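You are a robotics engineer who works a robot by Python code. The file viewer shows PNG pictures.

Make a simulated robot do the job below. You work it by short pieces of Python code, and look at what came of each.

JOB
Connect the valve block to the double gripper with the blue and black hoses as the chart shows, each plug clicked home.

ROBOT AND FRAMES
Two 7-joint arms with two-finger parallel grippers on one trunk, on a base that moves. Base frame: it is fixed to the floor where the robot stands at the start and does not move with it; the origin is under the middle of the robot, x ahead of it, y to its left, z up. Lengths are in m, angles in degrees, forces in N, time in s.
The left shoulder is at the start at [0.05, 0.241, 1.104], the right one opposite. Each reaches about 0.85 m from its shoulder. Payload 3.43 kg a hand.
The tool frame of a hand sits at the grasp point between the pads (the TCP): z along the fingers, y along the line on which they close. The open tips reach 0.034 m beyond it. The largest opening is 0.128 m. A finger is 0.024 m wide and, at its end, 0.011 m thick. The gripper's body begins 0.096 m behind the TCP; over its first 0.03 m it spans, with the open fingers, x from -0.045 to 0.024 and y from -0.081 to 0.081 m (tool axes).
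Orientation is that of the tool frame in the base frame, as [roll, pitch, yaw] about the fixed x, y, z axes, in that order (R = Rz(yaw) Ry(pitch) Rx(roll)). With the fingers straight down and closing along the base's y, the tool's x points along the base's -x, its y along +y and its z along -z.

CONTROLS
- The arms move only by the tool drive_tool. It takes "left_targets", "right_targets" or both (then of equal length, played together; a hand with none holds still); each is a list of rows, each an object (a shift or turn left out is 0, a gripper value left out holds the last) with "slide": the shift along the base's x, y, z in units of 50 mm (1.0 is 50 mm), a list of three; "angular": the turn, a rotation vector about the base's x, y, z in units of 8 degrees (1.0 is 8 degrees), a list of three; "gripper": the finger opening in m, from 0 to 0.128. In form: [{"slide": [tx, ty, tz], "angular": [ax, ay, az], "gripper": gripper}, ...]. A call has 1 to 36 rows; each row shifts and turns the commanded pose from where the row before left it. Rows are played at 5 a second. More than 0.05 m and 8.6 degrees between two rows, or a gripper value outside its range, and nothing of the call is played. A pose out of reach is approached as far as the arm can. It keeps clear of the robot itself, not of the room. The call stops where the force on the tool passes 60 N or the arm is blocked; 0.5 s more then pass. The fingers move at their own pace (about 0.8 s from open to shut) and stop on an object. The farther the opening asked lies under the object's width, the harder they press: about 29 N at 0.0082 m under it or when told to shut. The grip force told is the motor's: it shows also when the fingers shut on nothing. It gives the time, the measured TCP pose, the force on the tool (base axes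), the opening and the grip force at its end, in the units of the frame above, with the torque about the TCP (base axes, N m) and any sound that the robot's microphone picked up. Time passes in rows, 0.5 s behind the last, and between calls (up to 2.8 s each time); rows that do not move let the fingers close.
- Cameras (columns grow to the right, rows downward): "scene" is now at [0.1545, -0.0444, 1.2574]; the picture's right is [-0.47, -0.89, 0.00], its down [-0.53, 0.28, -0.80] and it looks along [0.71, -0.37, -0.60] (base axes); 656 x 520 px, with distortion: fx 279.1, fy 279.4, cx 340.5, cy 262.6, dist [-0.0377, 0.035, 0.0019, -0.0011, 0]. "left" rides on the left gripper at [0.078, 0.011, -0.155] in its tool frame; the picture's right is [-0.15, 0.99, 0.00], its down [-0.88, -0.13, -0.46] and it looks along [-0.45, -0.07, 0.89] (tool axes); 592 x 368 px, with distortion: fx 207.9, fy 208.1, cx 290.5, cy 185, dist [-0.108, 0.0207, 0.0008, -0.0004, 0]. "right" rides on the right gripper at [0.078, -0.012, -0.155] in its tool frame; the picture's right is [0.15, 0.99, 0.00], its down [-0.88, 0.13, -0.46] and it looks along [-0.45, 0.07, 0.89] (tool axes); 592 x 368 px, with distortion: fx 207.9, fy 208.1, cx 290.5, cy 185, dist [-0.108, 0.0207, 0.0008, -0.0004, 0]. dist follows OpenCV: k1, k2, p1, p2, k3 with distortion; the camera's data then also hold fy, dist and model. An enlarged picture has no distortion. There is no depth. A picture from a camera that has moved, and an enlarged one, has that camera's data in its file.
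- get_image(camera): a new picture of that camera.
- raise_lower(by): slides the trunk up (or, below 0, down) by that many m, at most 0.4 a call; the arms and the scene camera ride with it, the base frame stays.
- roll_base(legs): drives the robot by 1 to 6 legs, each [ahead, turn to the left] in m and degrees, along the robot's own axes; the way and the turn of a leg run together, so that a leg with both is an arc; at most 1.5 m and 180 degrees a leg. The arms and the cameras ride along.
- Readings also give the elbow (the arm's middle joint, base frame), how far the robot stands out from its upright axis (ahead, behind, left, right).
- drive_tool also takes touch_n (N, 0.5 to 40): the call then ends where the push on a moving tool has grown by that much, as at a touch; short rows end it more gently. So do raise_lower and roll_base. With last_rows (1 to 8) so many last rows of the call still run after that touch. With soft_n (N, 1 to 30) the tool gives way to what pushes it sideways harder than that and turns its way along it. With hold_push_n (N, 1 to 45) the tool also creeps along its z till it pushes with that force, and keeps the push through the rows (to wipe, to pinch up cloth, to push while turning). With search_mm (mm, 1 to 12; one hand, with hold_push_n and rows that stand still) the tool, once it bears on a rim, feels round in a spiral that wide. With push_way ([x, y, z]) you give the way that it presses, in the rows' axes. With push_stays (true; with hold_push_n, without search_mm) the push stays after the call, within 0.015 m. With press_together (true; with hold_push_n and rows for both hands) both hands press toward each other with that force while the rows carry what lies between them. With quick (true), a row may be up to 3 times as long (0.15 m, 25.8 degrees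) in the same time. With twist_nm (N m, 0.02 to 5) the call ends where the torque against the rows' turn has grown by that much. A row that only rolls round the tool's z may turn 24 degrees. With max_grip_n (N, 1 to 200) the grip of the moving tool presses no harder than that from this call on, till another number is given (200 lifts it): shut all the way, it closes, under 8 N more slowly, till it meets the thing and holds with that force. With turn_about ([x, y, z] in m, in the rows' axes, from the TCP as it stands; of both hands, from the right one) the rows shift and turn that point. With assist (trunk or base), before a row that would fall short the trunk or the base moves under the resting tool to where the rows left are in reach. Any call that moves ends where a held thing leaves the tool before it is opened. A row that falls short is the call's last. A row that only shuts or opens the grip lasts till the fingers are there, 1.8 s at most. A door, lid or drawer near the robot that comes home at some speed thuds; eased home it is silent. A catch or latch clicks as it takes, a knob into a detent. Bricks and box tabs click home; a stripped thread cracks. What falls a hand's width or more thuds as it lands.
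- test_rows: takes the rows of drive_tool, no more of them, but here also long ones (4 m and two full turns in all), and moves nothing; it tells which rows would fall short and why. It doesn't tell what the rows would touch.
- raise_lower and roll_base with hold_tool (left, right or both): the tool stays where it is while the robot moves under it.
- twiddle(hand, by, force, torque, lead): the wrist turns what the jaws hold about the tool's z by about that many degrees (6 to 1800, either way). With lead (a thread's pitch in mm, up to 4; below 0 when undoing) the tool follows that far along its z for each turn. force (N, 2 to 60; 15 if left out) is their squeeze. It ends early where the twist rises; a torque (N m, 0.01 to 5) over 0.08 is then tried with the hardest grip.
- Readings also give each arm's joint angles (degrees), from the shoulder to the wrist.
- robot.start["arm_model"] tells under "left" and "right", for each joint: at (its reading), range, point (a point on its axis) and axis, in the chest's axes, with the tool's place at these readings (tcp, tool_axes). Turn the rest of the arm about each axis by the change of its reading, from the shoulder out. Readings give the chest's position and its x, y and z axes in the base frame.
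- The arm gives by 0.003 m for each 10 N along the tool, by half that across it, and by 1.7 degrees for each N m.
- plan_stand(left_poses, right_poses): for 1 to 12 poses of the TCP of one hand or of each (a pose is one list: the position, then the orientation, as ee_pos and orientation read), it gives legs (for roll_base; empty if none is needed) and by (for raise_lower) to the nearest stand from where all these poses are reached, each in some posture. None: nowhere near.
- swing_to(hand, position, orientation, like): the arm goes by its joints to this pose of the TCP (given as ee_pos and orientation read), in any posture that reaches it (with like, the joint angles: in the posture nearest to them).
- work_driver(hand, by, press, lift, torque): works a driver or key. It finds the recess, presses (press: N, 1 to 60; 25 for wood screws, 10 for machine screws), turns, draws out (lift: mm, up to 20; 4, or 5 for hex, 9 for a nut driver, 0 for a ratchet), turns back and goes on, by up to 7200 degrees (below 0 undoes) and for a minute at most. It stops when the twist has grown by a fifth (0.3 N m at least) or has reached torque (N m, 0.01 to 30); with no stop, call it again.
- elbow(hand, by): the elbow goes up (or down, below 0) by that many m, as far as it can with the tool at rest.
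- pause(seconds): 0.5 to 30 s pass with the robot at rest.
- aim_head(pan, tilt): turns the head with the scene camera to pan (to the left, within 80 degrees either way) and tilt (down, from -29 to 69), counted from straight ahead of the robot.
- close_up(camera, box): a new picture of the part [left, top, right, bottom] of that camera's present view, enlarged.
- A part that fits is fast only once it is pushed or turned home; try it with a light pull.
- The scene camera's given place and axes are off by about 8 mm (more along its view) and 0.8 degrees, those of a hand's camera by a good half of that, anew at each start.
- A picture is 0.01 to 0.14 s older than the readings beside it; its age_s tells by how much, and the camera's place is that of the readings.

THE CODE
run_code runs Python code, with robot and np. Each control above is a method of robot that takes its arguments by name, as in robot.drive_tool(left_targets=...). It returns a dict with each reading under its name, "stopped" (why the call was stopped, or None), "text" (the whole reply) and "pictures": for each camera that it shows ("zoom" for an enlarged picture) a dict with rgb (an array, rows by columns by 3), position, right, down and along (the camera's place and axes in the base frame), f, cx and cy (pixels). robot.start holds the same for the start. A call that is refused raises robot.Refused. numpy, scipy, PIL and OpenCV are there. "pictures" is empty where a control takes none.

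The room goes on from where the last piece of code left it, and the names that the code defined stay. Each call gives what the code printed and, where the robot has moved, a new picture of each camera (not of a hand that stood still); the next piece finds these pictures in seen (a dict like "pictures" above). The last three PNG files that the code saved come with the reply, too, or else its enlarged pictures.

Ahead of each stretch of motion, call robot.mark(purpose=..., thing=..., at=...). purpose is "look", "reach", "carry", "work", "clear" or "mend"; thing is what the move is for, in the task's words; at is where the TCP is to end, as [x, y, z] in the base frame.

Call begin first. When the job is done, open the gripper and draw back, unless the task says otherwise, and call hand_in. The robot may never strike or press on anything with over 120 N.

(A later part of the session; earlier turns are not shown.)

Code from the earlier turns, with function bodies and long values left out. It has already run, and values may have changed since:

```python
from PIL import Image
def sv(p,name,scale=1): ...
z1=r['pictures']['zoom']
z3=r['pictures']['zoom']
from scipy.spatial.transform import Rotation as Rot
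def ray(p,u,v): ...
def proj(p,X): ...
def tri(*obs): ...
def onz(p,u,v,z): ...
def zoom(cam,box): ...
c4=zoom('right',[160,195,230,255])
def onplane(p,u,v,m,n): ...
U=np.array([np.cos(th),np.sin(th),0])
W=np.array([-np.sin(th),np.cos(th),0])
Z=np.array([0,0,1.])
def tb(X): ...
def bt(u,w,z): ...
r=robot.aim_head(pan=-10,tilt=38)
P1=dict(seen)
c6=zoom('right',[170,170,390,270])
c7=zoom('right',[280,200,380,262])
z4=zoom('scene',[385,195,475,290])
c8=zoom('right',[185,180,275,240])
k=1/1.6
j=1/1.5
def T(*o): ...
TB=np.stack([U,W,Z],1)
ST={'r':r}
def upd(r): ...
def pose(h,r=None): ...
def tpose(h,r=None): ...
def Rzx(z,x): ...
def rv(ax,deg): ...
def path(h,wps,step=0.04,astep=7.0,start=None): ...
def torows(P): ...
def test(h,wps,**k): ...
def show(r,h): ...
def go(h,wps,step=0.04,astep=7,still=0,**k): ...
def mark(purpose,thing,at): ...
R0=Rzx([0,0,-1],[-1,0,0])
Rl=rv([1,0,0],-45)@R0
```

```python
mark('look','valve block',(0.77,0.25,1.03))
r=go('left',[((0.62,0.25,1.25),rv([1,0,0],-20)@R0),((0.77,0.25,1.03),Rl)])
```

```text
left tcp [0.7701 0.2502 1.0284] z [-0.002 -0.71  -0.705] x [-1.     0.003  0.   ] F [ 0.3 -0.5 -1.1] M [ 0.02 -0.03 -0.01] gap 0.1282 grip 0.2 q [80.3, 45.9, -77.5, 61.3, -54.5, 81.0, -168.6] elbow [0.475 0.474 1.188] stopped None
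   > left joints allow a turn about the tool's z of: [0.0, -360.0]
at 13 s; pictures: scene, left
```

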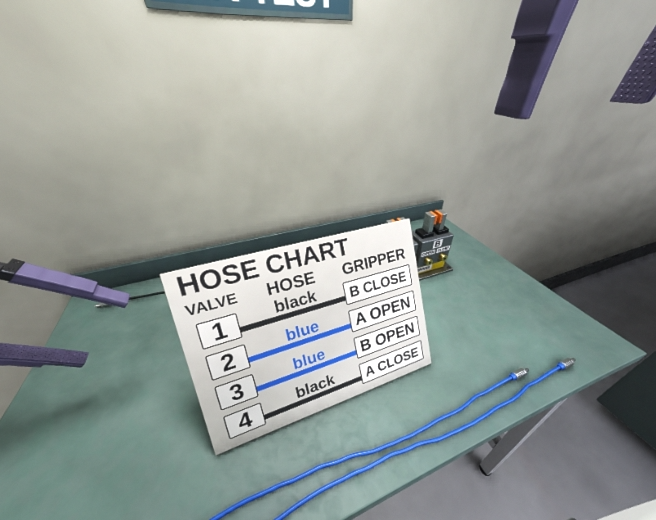

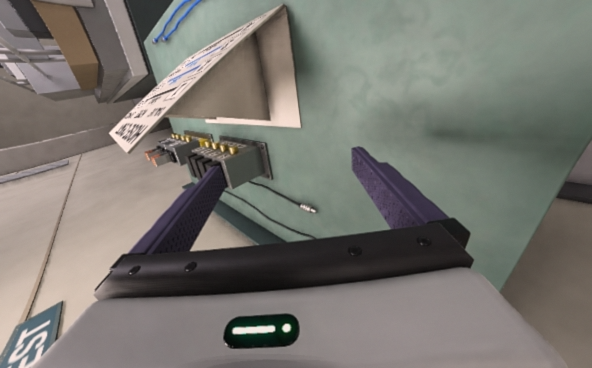

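```python
P2=dict(seen)
b6=zoom('left',[100,0,340,220]);b7=zoom('left',[175,120,285,200])
sv(b6,'b6.png',1.8)
Image.fromarray(b7['rgb']).resize((int(b7['rgb'].shape[1]*1.8),int(b7['rgb'].shape[0]*1.8)),Image.LANCZOS).save('b7.png')
```

```text
at 13 s; pictures: b6.png, b7.png
```

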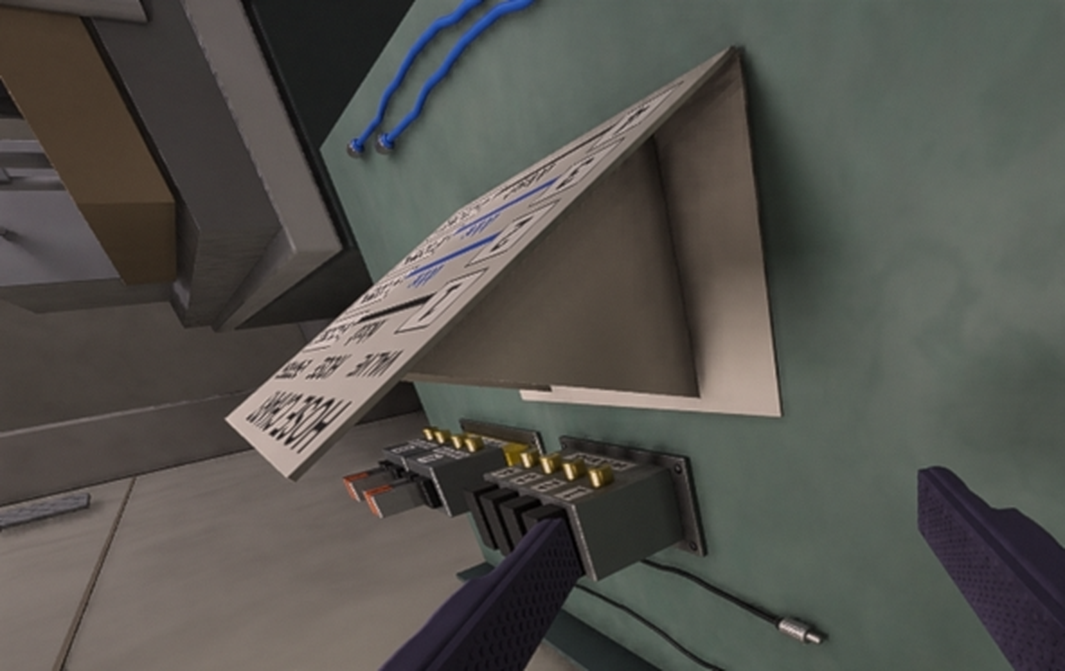

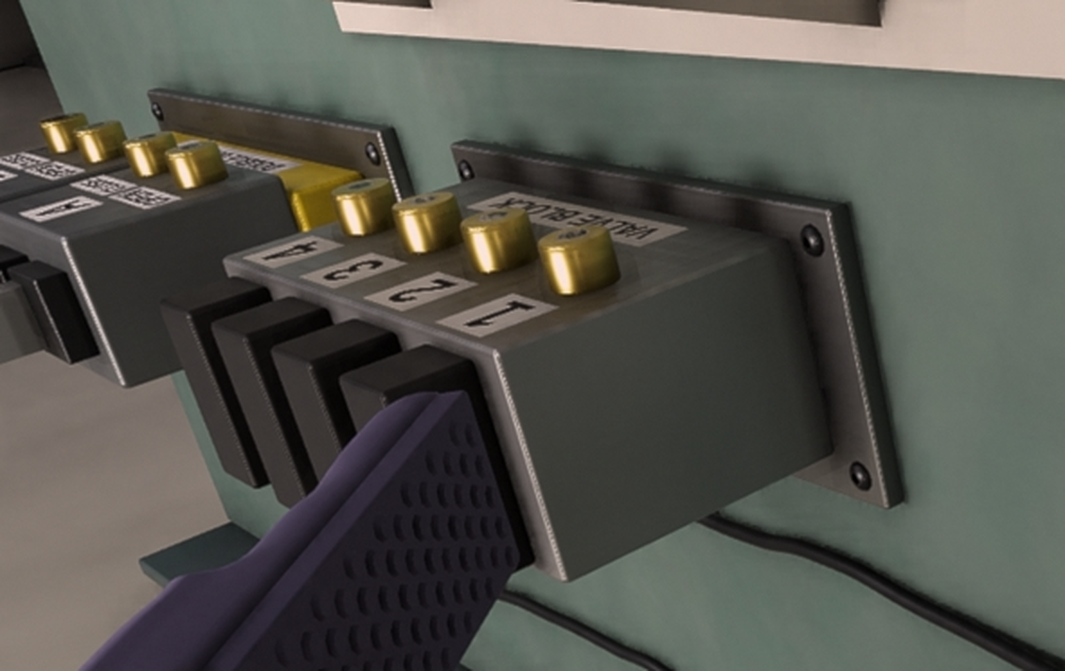

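```python
k=1/1.8
for n,uv,zz in [('foot BL(back-left)',(781,416),0.872),('foot FL',(739,47),0.872),('foot back-right',(521,400),0.874),('wedge back-left',(697,397),0.875),('wedge front-left',(655,137),0.875),('wedge back-right',(550,391),0.875),('K1 left plug',(795,630),0.877)]:
    print(n,tb(onz(b6,uv[0]*k,uv[1]*k,zz)))
for n,uv in [('valve plate FL',(848,203)),('valve plate BL',(904,497)),('grip plate FL',(393,127))]:
    print(n,tb(onz(b7,uv[0]*k,uv[1]*k,0.87)))
print('valve plate FR',tb(onz(b7,451*k,146*k,0.878)),'grip plate FR',tb(onz(b7,148*k,92*k,0.878)))
print('A open',T((b7,190*k,146*k),(c8,771/1.6,155/1.6)),'A close',T((b7,147*k,137*k),(c8,627/1.6,135/1.6)),'B open',T((b7,97*k,126*k),(c8,436/1.6,110/1.6)),'B close',T((b7,60*k,118*k),(c8,289/1.6,91/1.6)))
print('sol4 top back right',T((b7,226*k,474*k),(c7,170/1.6,303/1.6)))
for zz in (0.92,0.93,0.94,0.95):
    print(zz,[tb(onz(b7,u*k,v*k,zz)).round(4) for u,v in [(571,234),(494,216),(422,200),(359,186)]])
print('chart TL',T((b6,290*k,478*k),(P1['scene'],160,273)),'TR',T((b6,226*k,419*k),(z4,322/1.5,193/1.5)))
```

```text
foot BL(back-left) [0.7672 0.1179 0.872 ]
foot FL [0.5876 0.1206 0.872 ]
foot back-right [ 0.764  -0.2806  0.874 ]
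wedge back-left [0.7558 0.0394 0.875 ]
wedge front-left [0.6051 0.0463 0.875 ]
wedge back-right [ 0.7533 -0.1977  0.875 ]
K1 left plug [0.9315 0.1091 0.877 ]
valve plate FL [0.8043 0.009  0.87  ]
valve plate BL [0.8919 0.007  0.87  ]
grip plate FL [ 0.8    -0.2672  0.87  ]
valve plate FR [ 0.8008 -0.2039  0.878 ] grip plate FR [ 0.7955 -0.515   0.878 ]
A open (array([ 0.7987, -0.3519,  0.9162]), [0.0013, 0.0013]) A close (array([ 0.7981, -0.402 ,  0.9162]), [0.0015, 0.0015]) B open (array([ 0.7974, -0.4677,  0.9162]), [0.0014, 0.0014]) B close (array([ 0.7963, -0.5172,  0.9174]), [0.0013, 0.0013])
sol4 top back right (array([ 0.8799, -0.2068,  0.9852]), [0.0022, 0.0022])
0.92 [array([ 0.8033, -0.0504,  0.92  ]), array([ 0.8025, -0.0941,  0.92  ]), array([ 0.8019, -0.1407,  0.92  ]), array([ 0.8013, -0.1866,  0.92  ])]
0.93 [array([ 0.7981, -0.0304,  0.93  ]), array([ 0.7973, -0.0721,  0.93  ]), array([ 0.7967, -0.1164,  0.93  ]), array([ 0.7962, -0.1601,  0.93  ])]
0.94 [array([ 0.7928, -0.0104,  0.94  ]), array([ 0.7921, -0.05  ,  0.94  ]), array([ 0.7916, -0.0921,  0.94  ]), array([ 0.791 , -0.1336,  0.94  ])]
0.95 [array([0.7876, 0.0096, 0.95  ]), array([ 0.7869, -0.0279,  0.95  ]), array([ 0.7864, -0.0678,  0.95  ]), array([ 0.7859, -0.1071,  0.95  ])]
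chart TL (array([0.7328, 0.0999, 1.1219]), [0.0055, 0.0055]) TR (array([ 0.7276, -0.3177,  1.1227]), [0.0046, 0.0046])
at 13 s; pictures: none, as the robot has not moved
```

```python
k=1/1.8
def onw(p,u,v,w):
    o,d=ray(p,u,v);return tb(o+d*(w-o@W)/(d@W))
def onu(p,u,v,uu):
    o,d=ray(p,u,v);return tb(o+d*(uu-o@U)/(d@U))
print('wedge back edge',onw(b6,697*k,397*k,0.02),onw(b6,412*k,374*k,0.02),'front',onw(b6,655*k,137*k,0.02))
c9=zoom('right',[280,0,520,130]);b8=zoom('left',[100,100,190,170]);z5=zoom('scene',[130,240,230,320])
sv(c9,'c9.png',1.6);sv(b8,'b8.png',1.5);sv(z5,'z5.png',1.2)
```

```text
wedge back edge [0.7594 0.02   0.86  ] [0.706  0.02   1.0442] front [0.5978 0.02   0.8542]
at 13 s; pictures: c9.png, b8.png, z5.png
```

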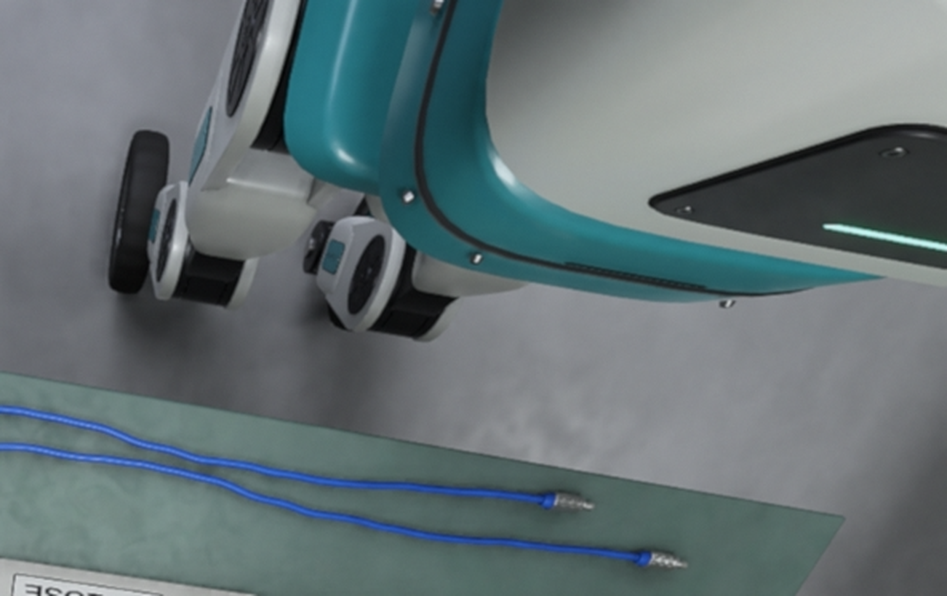

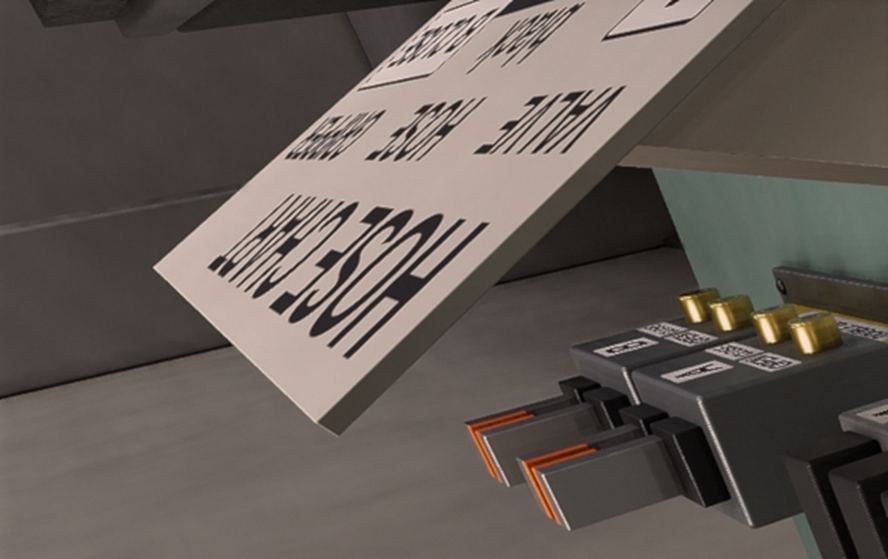

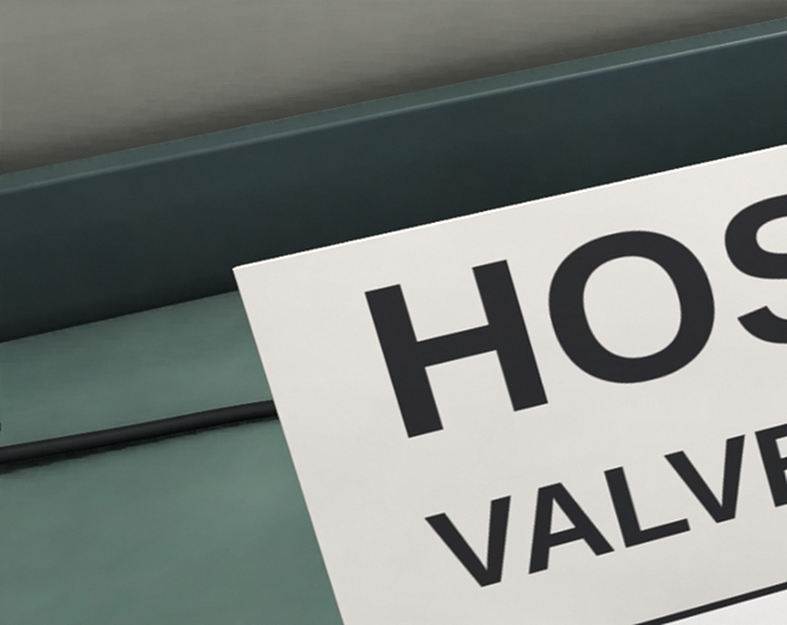

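```python
print('TL front',T((b8,318/1.5,422/1.5),(z5,233/1.2,268/1.2)),'TR',T((b8,153/1.5,267/1.5),(z4,322/1.5,193/1.5),(c8,830/1.6,342/1.6)))
lean=np.radians(29.5)
bd=np.array([-np.sin(lean),0,-np.cos(lean)]); bn=np.array([-np.cos(lean),0,np.sin(lean)])
aa=np.radians(45); zc=np.cos(aa)*bd+np.sin(aa)*np.array([0,-1,0]); Rc=np.stack([np.cross(bn,zc),bn,zc],1); print(Rc)
top=np.array([0.727,-0.10,1.122]); gc=top+0.012*bd-0.0025*bn; pre=gc-0.075*zc; print(gc,pre)
d=Rot.from_matrix(Rc@Rl.T).as_rotvec(); Rm=Rot.from_rotvec(d*0.6).as_matrix()@Rl
wp=[((0.765,0.20,1.19),Rm,0.07),(pre,Rc,0.06)]
test('left',wp+[(gc,Rc)])
rows=torows(path('left',wp+[(gc,Rc),(gc+[0,0,0.015],Rc),(gc+[0,0.39,0.015],Rc)],step=0.1,astep=20))
print(robot.test_rows(left_targets=rows)['text'])
```

```text
TL front (array([0.732 , 0.1008, 1.122 ]), [0.0049, 0.0049]) TR (array([ 0.7258, -0.3157,  1.1229]), [0.0036, 0.0055, 0.0021])
[[ 0.3482 -0.8704 -0.3482]
 [-0.7071  0.     -0.7071]
 [ 0.6154  0.4924 -0.6154]]
[ 0.7233 -0.1     1.1103] [ 0.7494 -0.047   1.1565]
19 every row is in reach
every row is in reach
at 13 s; pictures: scene
```

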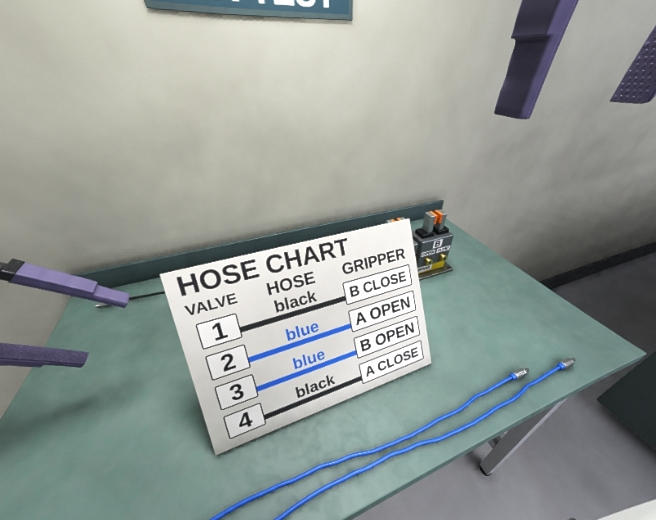

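```python
mark('reach','chart',gc)
r=go('left',wp)
```

```text
left tcp [ 0.7504 -0.0429  1.1554] z [-0.348 -0.705 -0.618] x [ 0.351 -0.709  0.612] F [-0.3  0.7  0.2] M [-0.02 -0.04  0.  ] gap 0.0597 grip 0.0 q [97.9, -2.7, -89.4, 22.1, -35.2, 95.4, -45.9] elbow [0.555 0.229 1.26 ] stopped None
   > left joints allow a turn about the tool's z of: [120.0, -220.0]
at 17 s; pictures: scene, left
```

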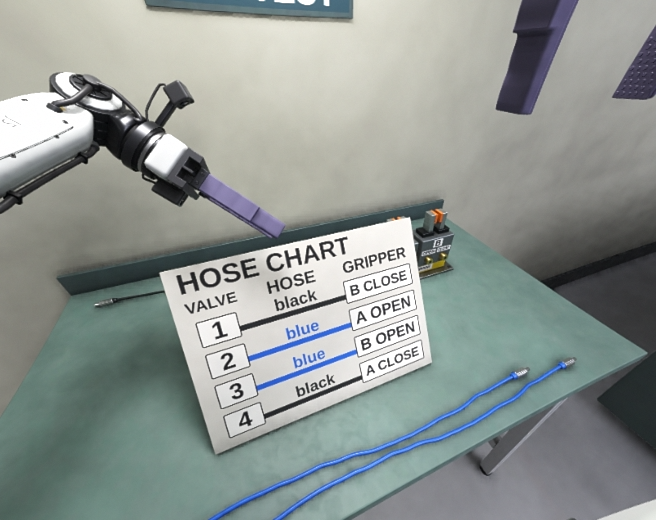

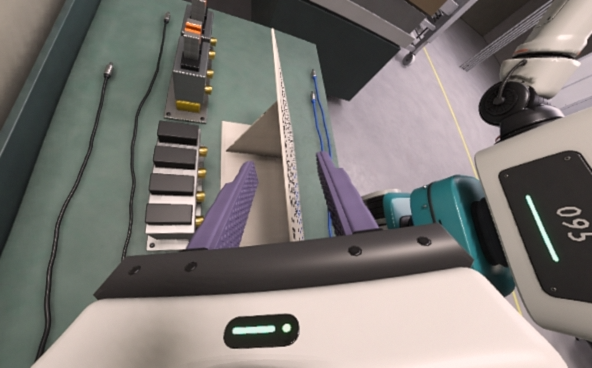

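```python
P3=dict(seen)
b9=zoom('left',[120,110,260,260]);b10=zoom('left',[140,0,260,130]);b11=zoom('left',[220,10,360,260]);b12=zoom('left',[330,120,592,340])
sv(b9,'b9.png',2);sv(b10,'b10.png',2);sv(b11,'b11.png',2)
```

```text
at 17 s; pictures: b9.png, b10.png, b11.png
```

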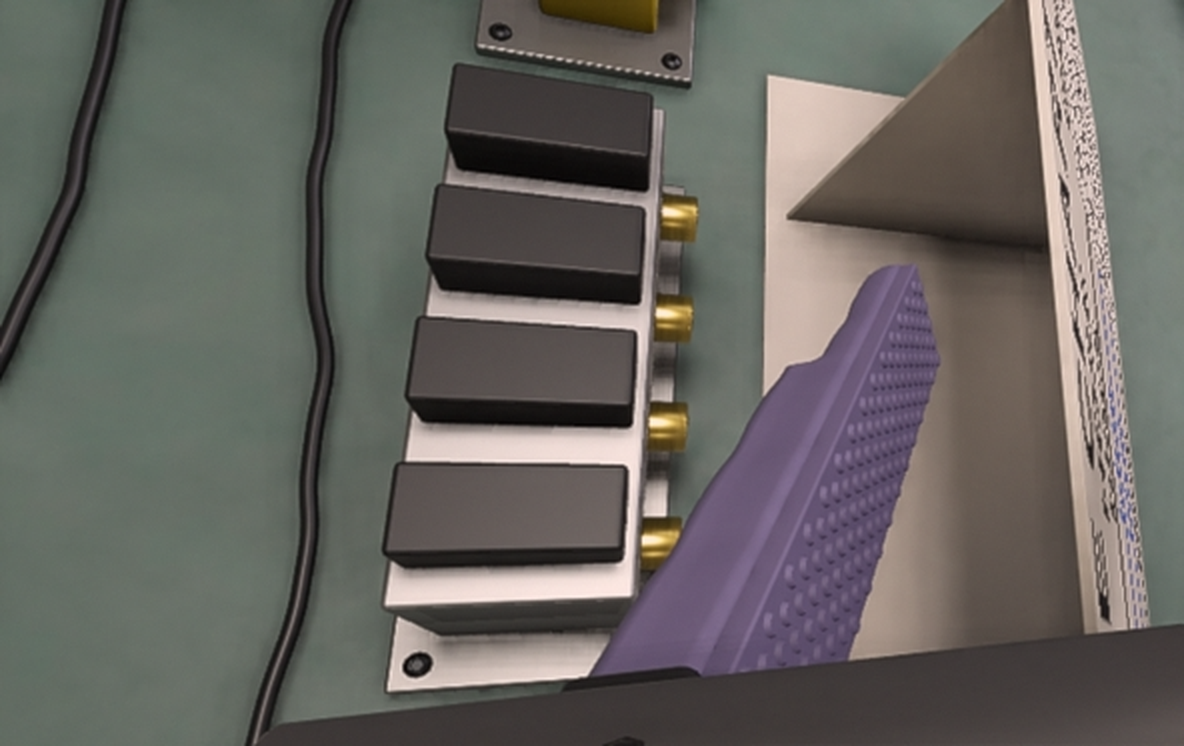

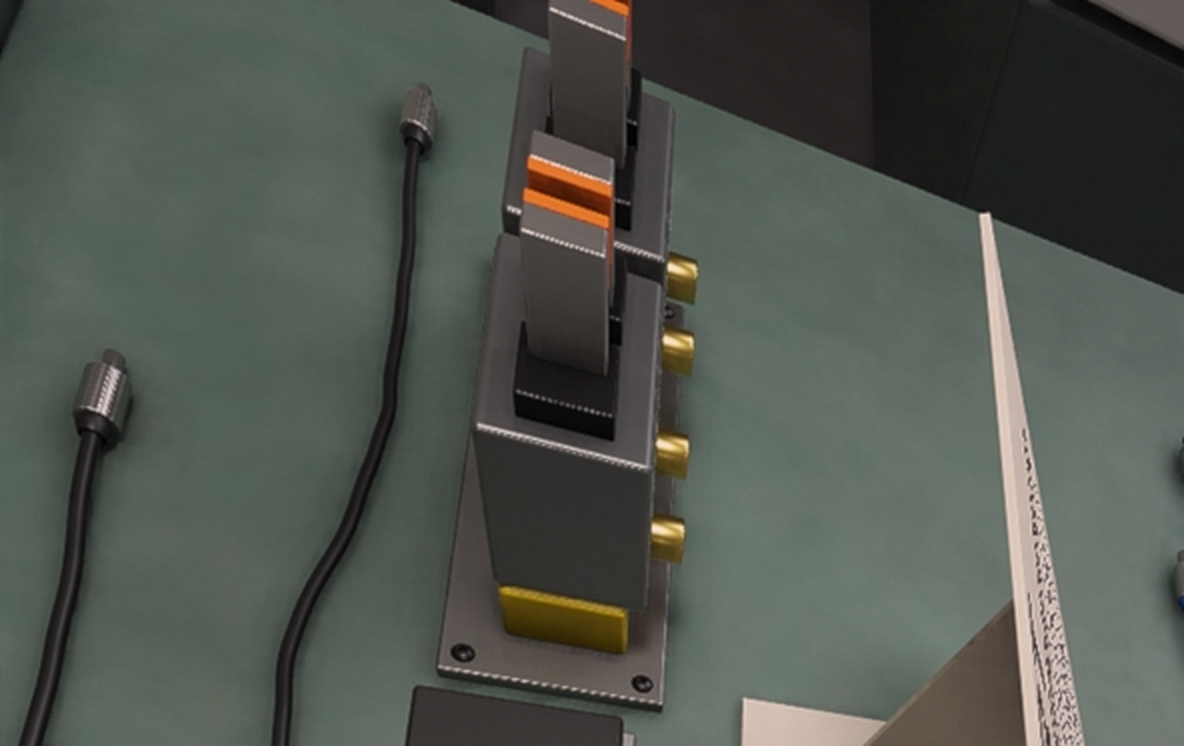

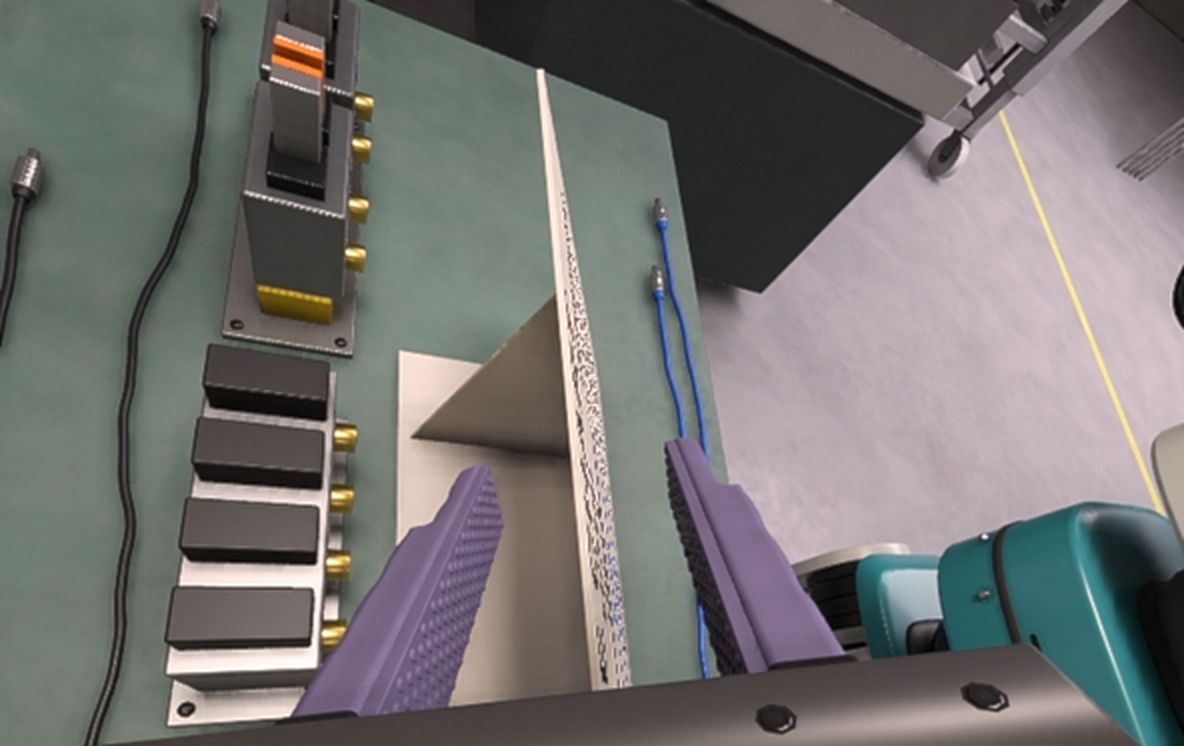

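```python
for uv in [(540,70),(568,400),(605,686)]:
    X=onz(b11,uv[0]/2,uv[1]/2,1.1205); print(tb(X), (tb(X)-gc)@bn)
print('valve sockets',[T((b9,a_[0]/2,a_[1]/2),(b7,b_[0]/1.8,b_[1]/1.8)) for a_,b_ in [((681,543),(571,234)),((688,427),(494,216)),((693,319),(422,200)),((697,220),(359,186))]])
print('screws',T((b9,416/2,664/2),(b7,860/1.8,476/1.8)),T((b10,642/2,683/2),(b7,373/1.8,154/1.8)))
print('foot BR',T((b9,767/2,75/2),(b7,340/1.8,30/1.8)))
```

```text
[ 0.7347 -0.3003  1.1205] -0.004952882212274953
[ 0.7374 -0.1114  1.1205] -0.0072927836651163445
[ 0.7343 -0.0006  1.1205] -0.004553143275987612
valve sockets [(array([ 0.8079, -0.0559,  0.9166]), [0.003, 0.003]), (array([ 0.8069, -0.1013,  0.9162]), [0.0027, 0.0027]), (array([ 0.8061, -0.1467,  0.9168]), [0.0029, 0.0029]), (array([ 0.8054, -0.1915,  0.9174]), [0.0031, 0.0031])]
screws (array([ 0.8975, -0.0228,  0.8629]), [0.0025, 0.0025]) (array([ 0.8177, -0.3067,  0.8643]), [0.0033, 0.0033])
foot BR (array([ 0.7709, -0.3108,  0.8593]), [0.0038, 0.0038])
at 17 s; pictures: none, as the robot has not moved
```

```python
gc=gc-0.003*bn
mark('reach','chart',gc)
r=go('left',[(gc,Rc,0.035,0.02)],touch_n=8)
if not r['stopped']:
    r=upd(robot.drive_tool(left_targets=[{'gripper':0.0}]));show(r,'left')
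```

```text
left tcp [ 0.7258 -0.1024  1.1106] z [-0.353 -0.707 -0.612] x [ 0.351 -0.707  0.614] F [ 0.1 -0.6 -0.1] M [-0.03  0.01  0.01] gap 0.035 grip 0.1 q [93.4, -3.5, -89.7, 32.7, -36.6, 83.9, -42.5] elbow [0.556 0.227 1.239] stopped None
   > left joints allow a turn about the tool's z of: [130.0, -220.0]
left tcp [ 0.7271 -0.1019  1.1111] z [-0.354 -0.709 -0.61 ] x [ 0.352 -0.705  0.616] F [ 0.5 -0.1 -0.6] M [-0.05  0.01 -0.09] gap 0.0027 grip 28.9 q [93.4, -3.6, -89.7, 32.5, -36.6, 84.1, -42.7] elbow [0.556 0.226 1.236] stopped None
   > left joints allow a turn about the tool's z of: [130.0, -220.0]
at 22 s; pictures: scene, left
```

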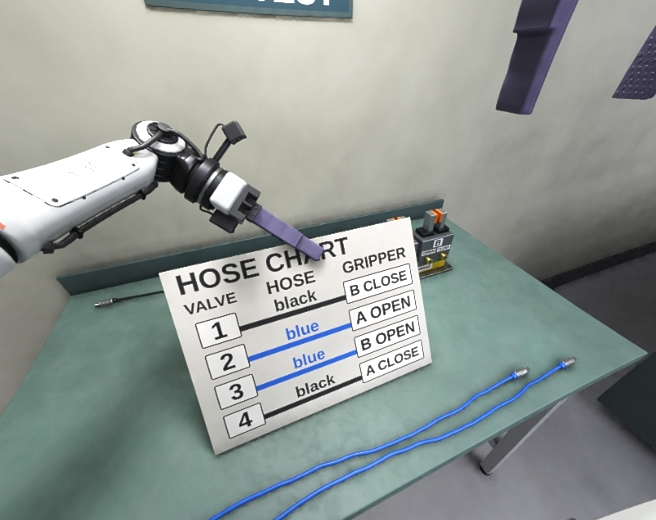

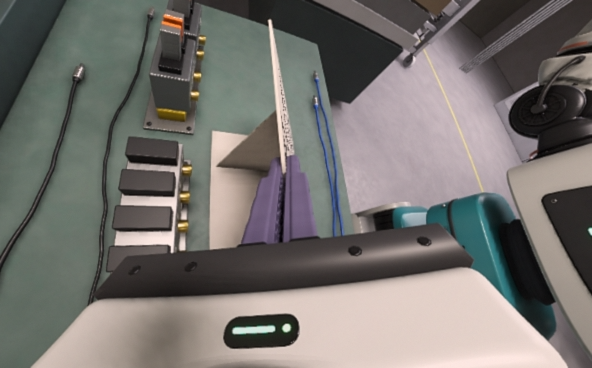

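```python
P4=dict(seen)
b13=zoom('left',[90,100,230,260]);b14=zoom('left',[130,0,250,140])
chart_home=tpose('left')
mark('carry','chart',chart_home[0]+[0,0,0.012])
r=go('left',[(chart_home[0]+[0,0,0.012],None,None,0.003)],touch_n=12,still=2)
sv(seen['scene'],'tmp.png') if False else None
```

```text
left tcp [ 0.7245 -0.1037  1.1235] z [-0.346 -0.708 -0.615] x [ 0.346 -0.706  0.618] F [-0.2 -0.5 -2.8] M [ 0.02 -0.15  0.02] gap 0.0028 grip 29.4 q [94.7, -3.4, -89.3, 33.4, -36.7, 84.0, -41.6] elbow [0.558 0.225 1.246] stopped None
   > left joints allow a turn about the tool's z of: [130.0, -220.0]
at 24 s; pictures: scene, left, 051_zoom.png, 052_zoom.png
```

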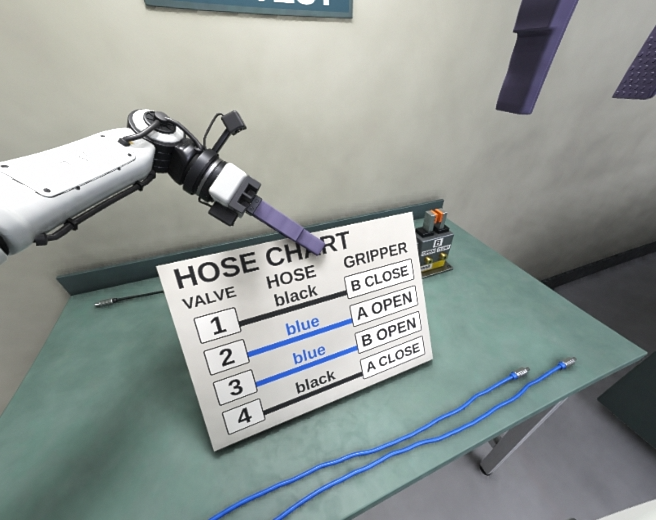

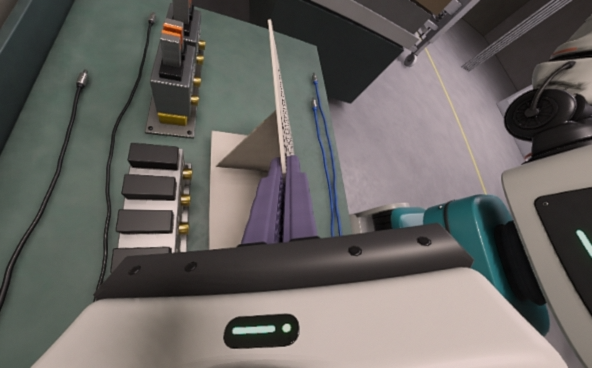

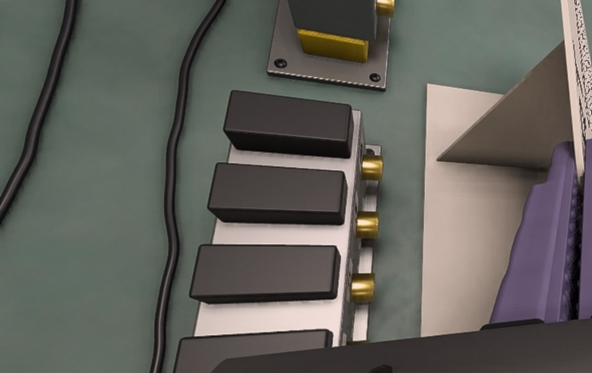

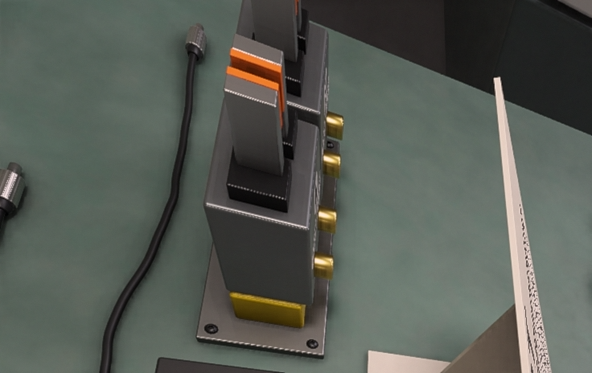

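```python
park=chart_home[0]+[0,0.39,0]
mark('carry','chart',park)
r=go('left',[(chart_home[0]+[-0.003,0.03,0.018],chart_home[1]),(park+[-0.003,-0.02,0.018],None),(park+[-0.003,0,0.005],None,None,0.012)],step=0.035)
r=go('left',[(park+[-0.003,0,-0.003],None,None,0.002)],touch_n=3)
```

```text
left tcp [0.7253 0.2894 1.1142] z [-0.354 -0.709 -0.61 ] x [ 0.355 -0.705  0.614] F [-0.3 -0.6 -3.8] M [-0.02 -0.18  0.01] gap 0.0028 grip 29.4 q [94.0, 36.4, -90.0, 35.9, -39.6, 113.7, -64.6] elbow [0.512 0.436 1.24 ] stopped None
   > left joints allow a turn about the tool's z of: [110.0, -250.0]
left tcp [0.7242 0.2867 1.1099] z [-0.357 -0.709 -0.608] x [ 0.355 -0.705  0.614] F [ 0.2 -0.4 -1.3] M [-0.07 -0.16 -0.02] gap 0.0028 grip 29.1 q [93.4, 37.0, -89.8, 37.3, -39.6, 112.8, -64.5] elbow [0.509 0.438 1.238] stopped stopped in row 4 (left hand): the force on the tool changed by as much as was asked; the commanded pose now lies on the row's line, as far along as the tool got
   > left joints allow a turn about the tool's z of: [110.0, -250.0]
   > stopped in row 4 (left hand): the force on the tool changed by as much as was asked; the commanded pose now lies on the row's line, as far along as the tool got
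at 29 s; pictures: scene, left
```

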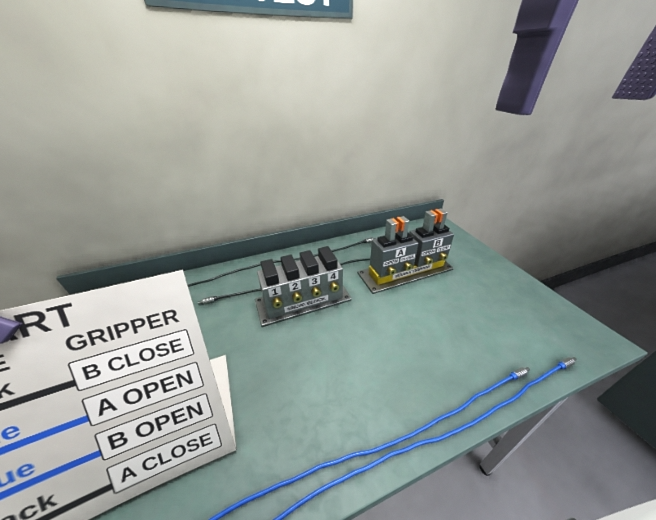

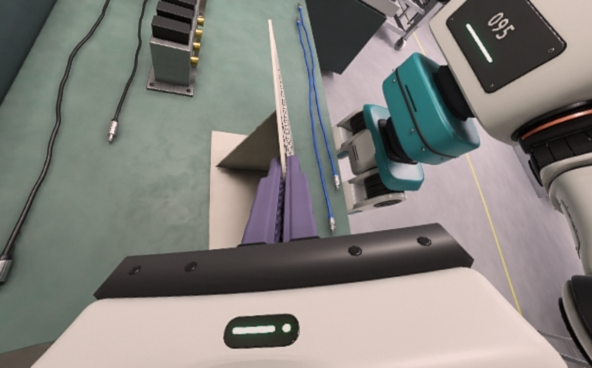

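```python
P5=dict(seen)
z6=zoom('scene',[250,240,360,330]);z7=zoom('scene',[355,205,465,295]);b15=zoom('left',[90,0,230,150]);b16=zoom('left',[300,20,500,230])
c10=zoom('right',[280,185,380,250]);c11=zoom('right',[180,180,280,245])
sv(z6,'z6.png',1.8);sv(z7,'z7.png',1.8);sv(b16,'b16.png',2)
```

```text
at 29 s; pictures: z6.png, z7.png, b16.png
```

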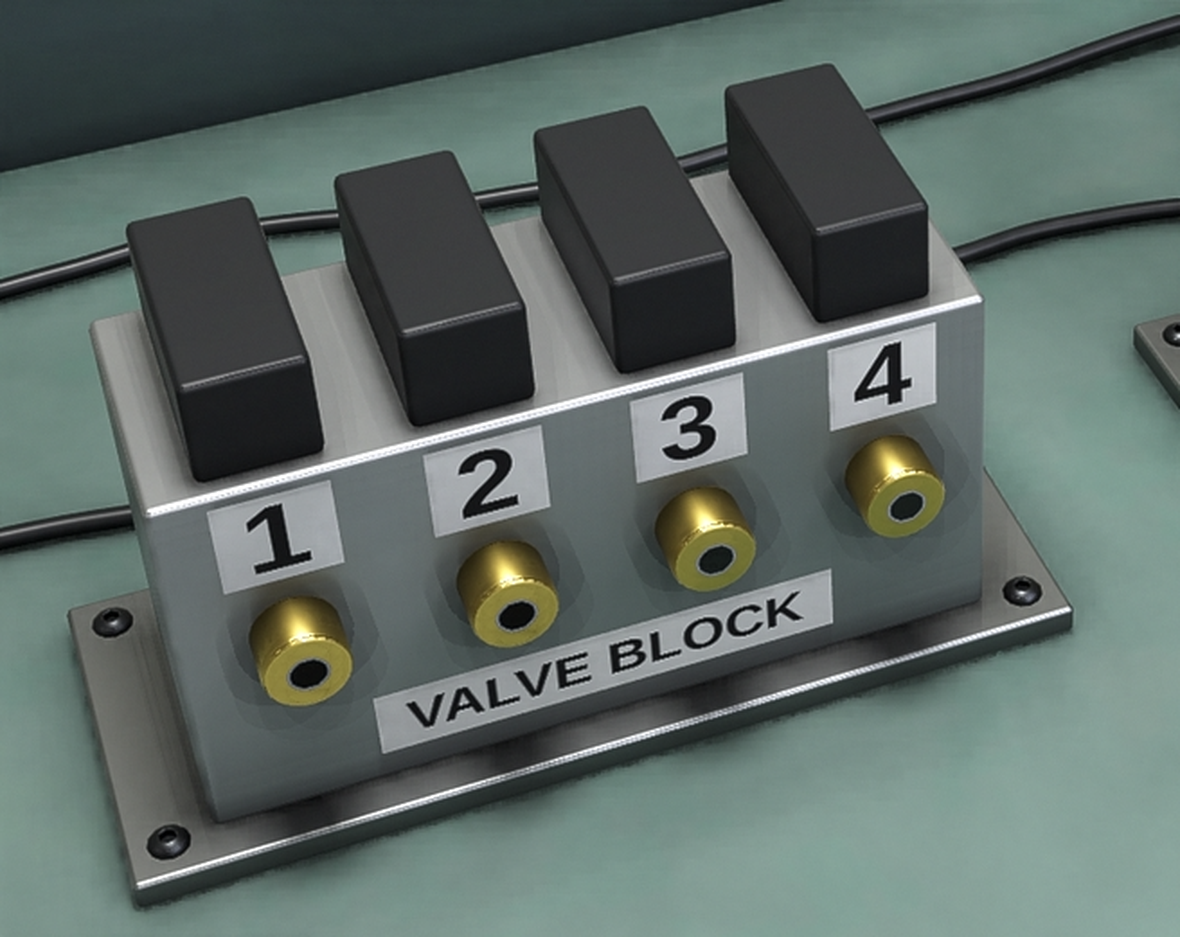

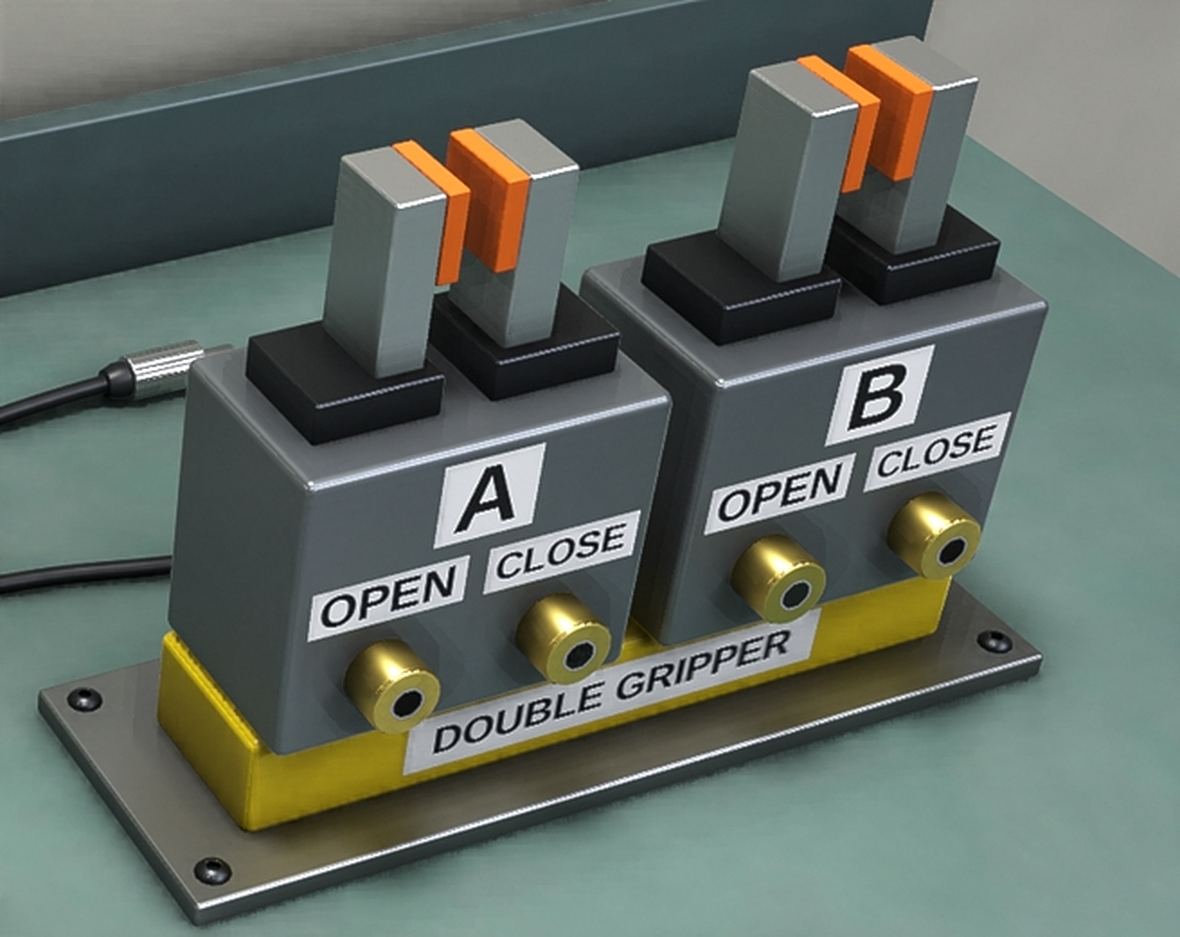

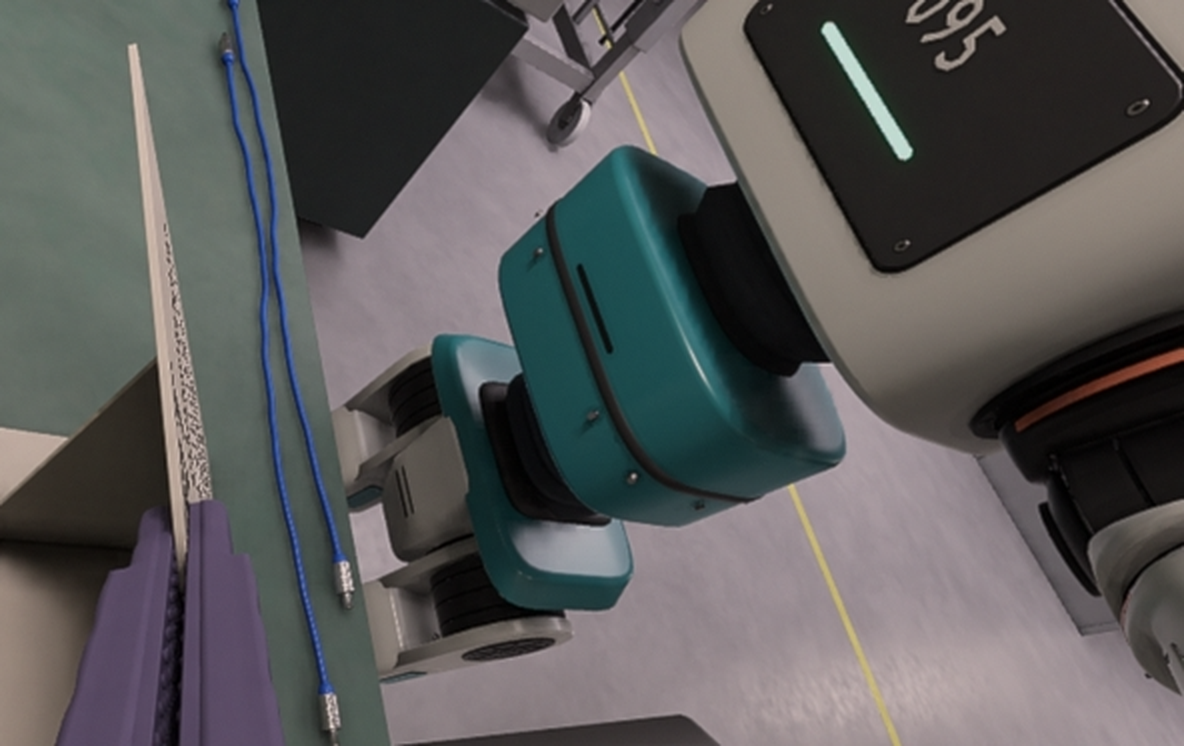

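```python
sv(b15,'b15.png',2);sv(c10,'c10.png',2);sv(c11,'c11.png',2)
```

```text
at 29 s; pictures: b15.png, c10.png, c11.png
```

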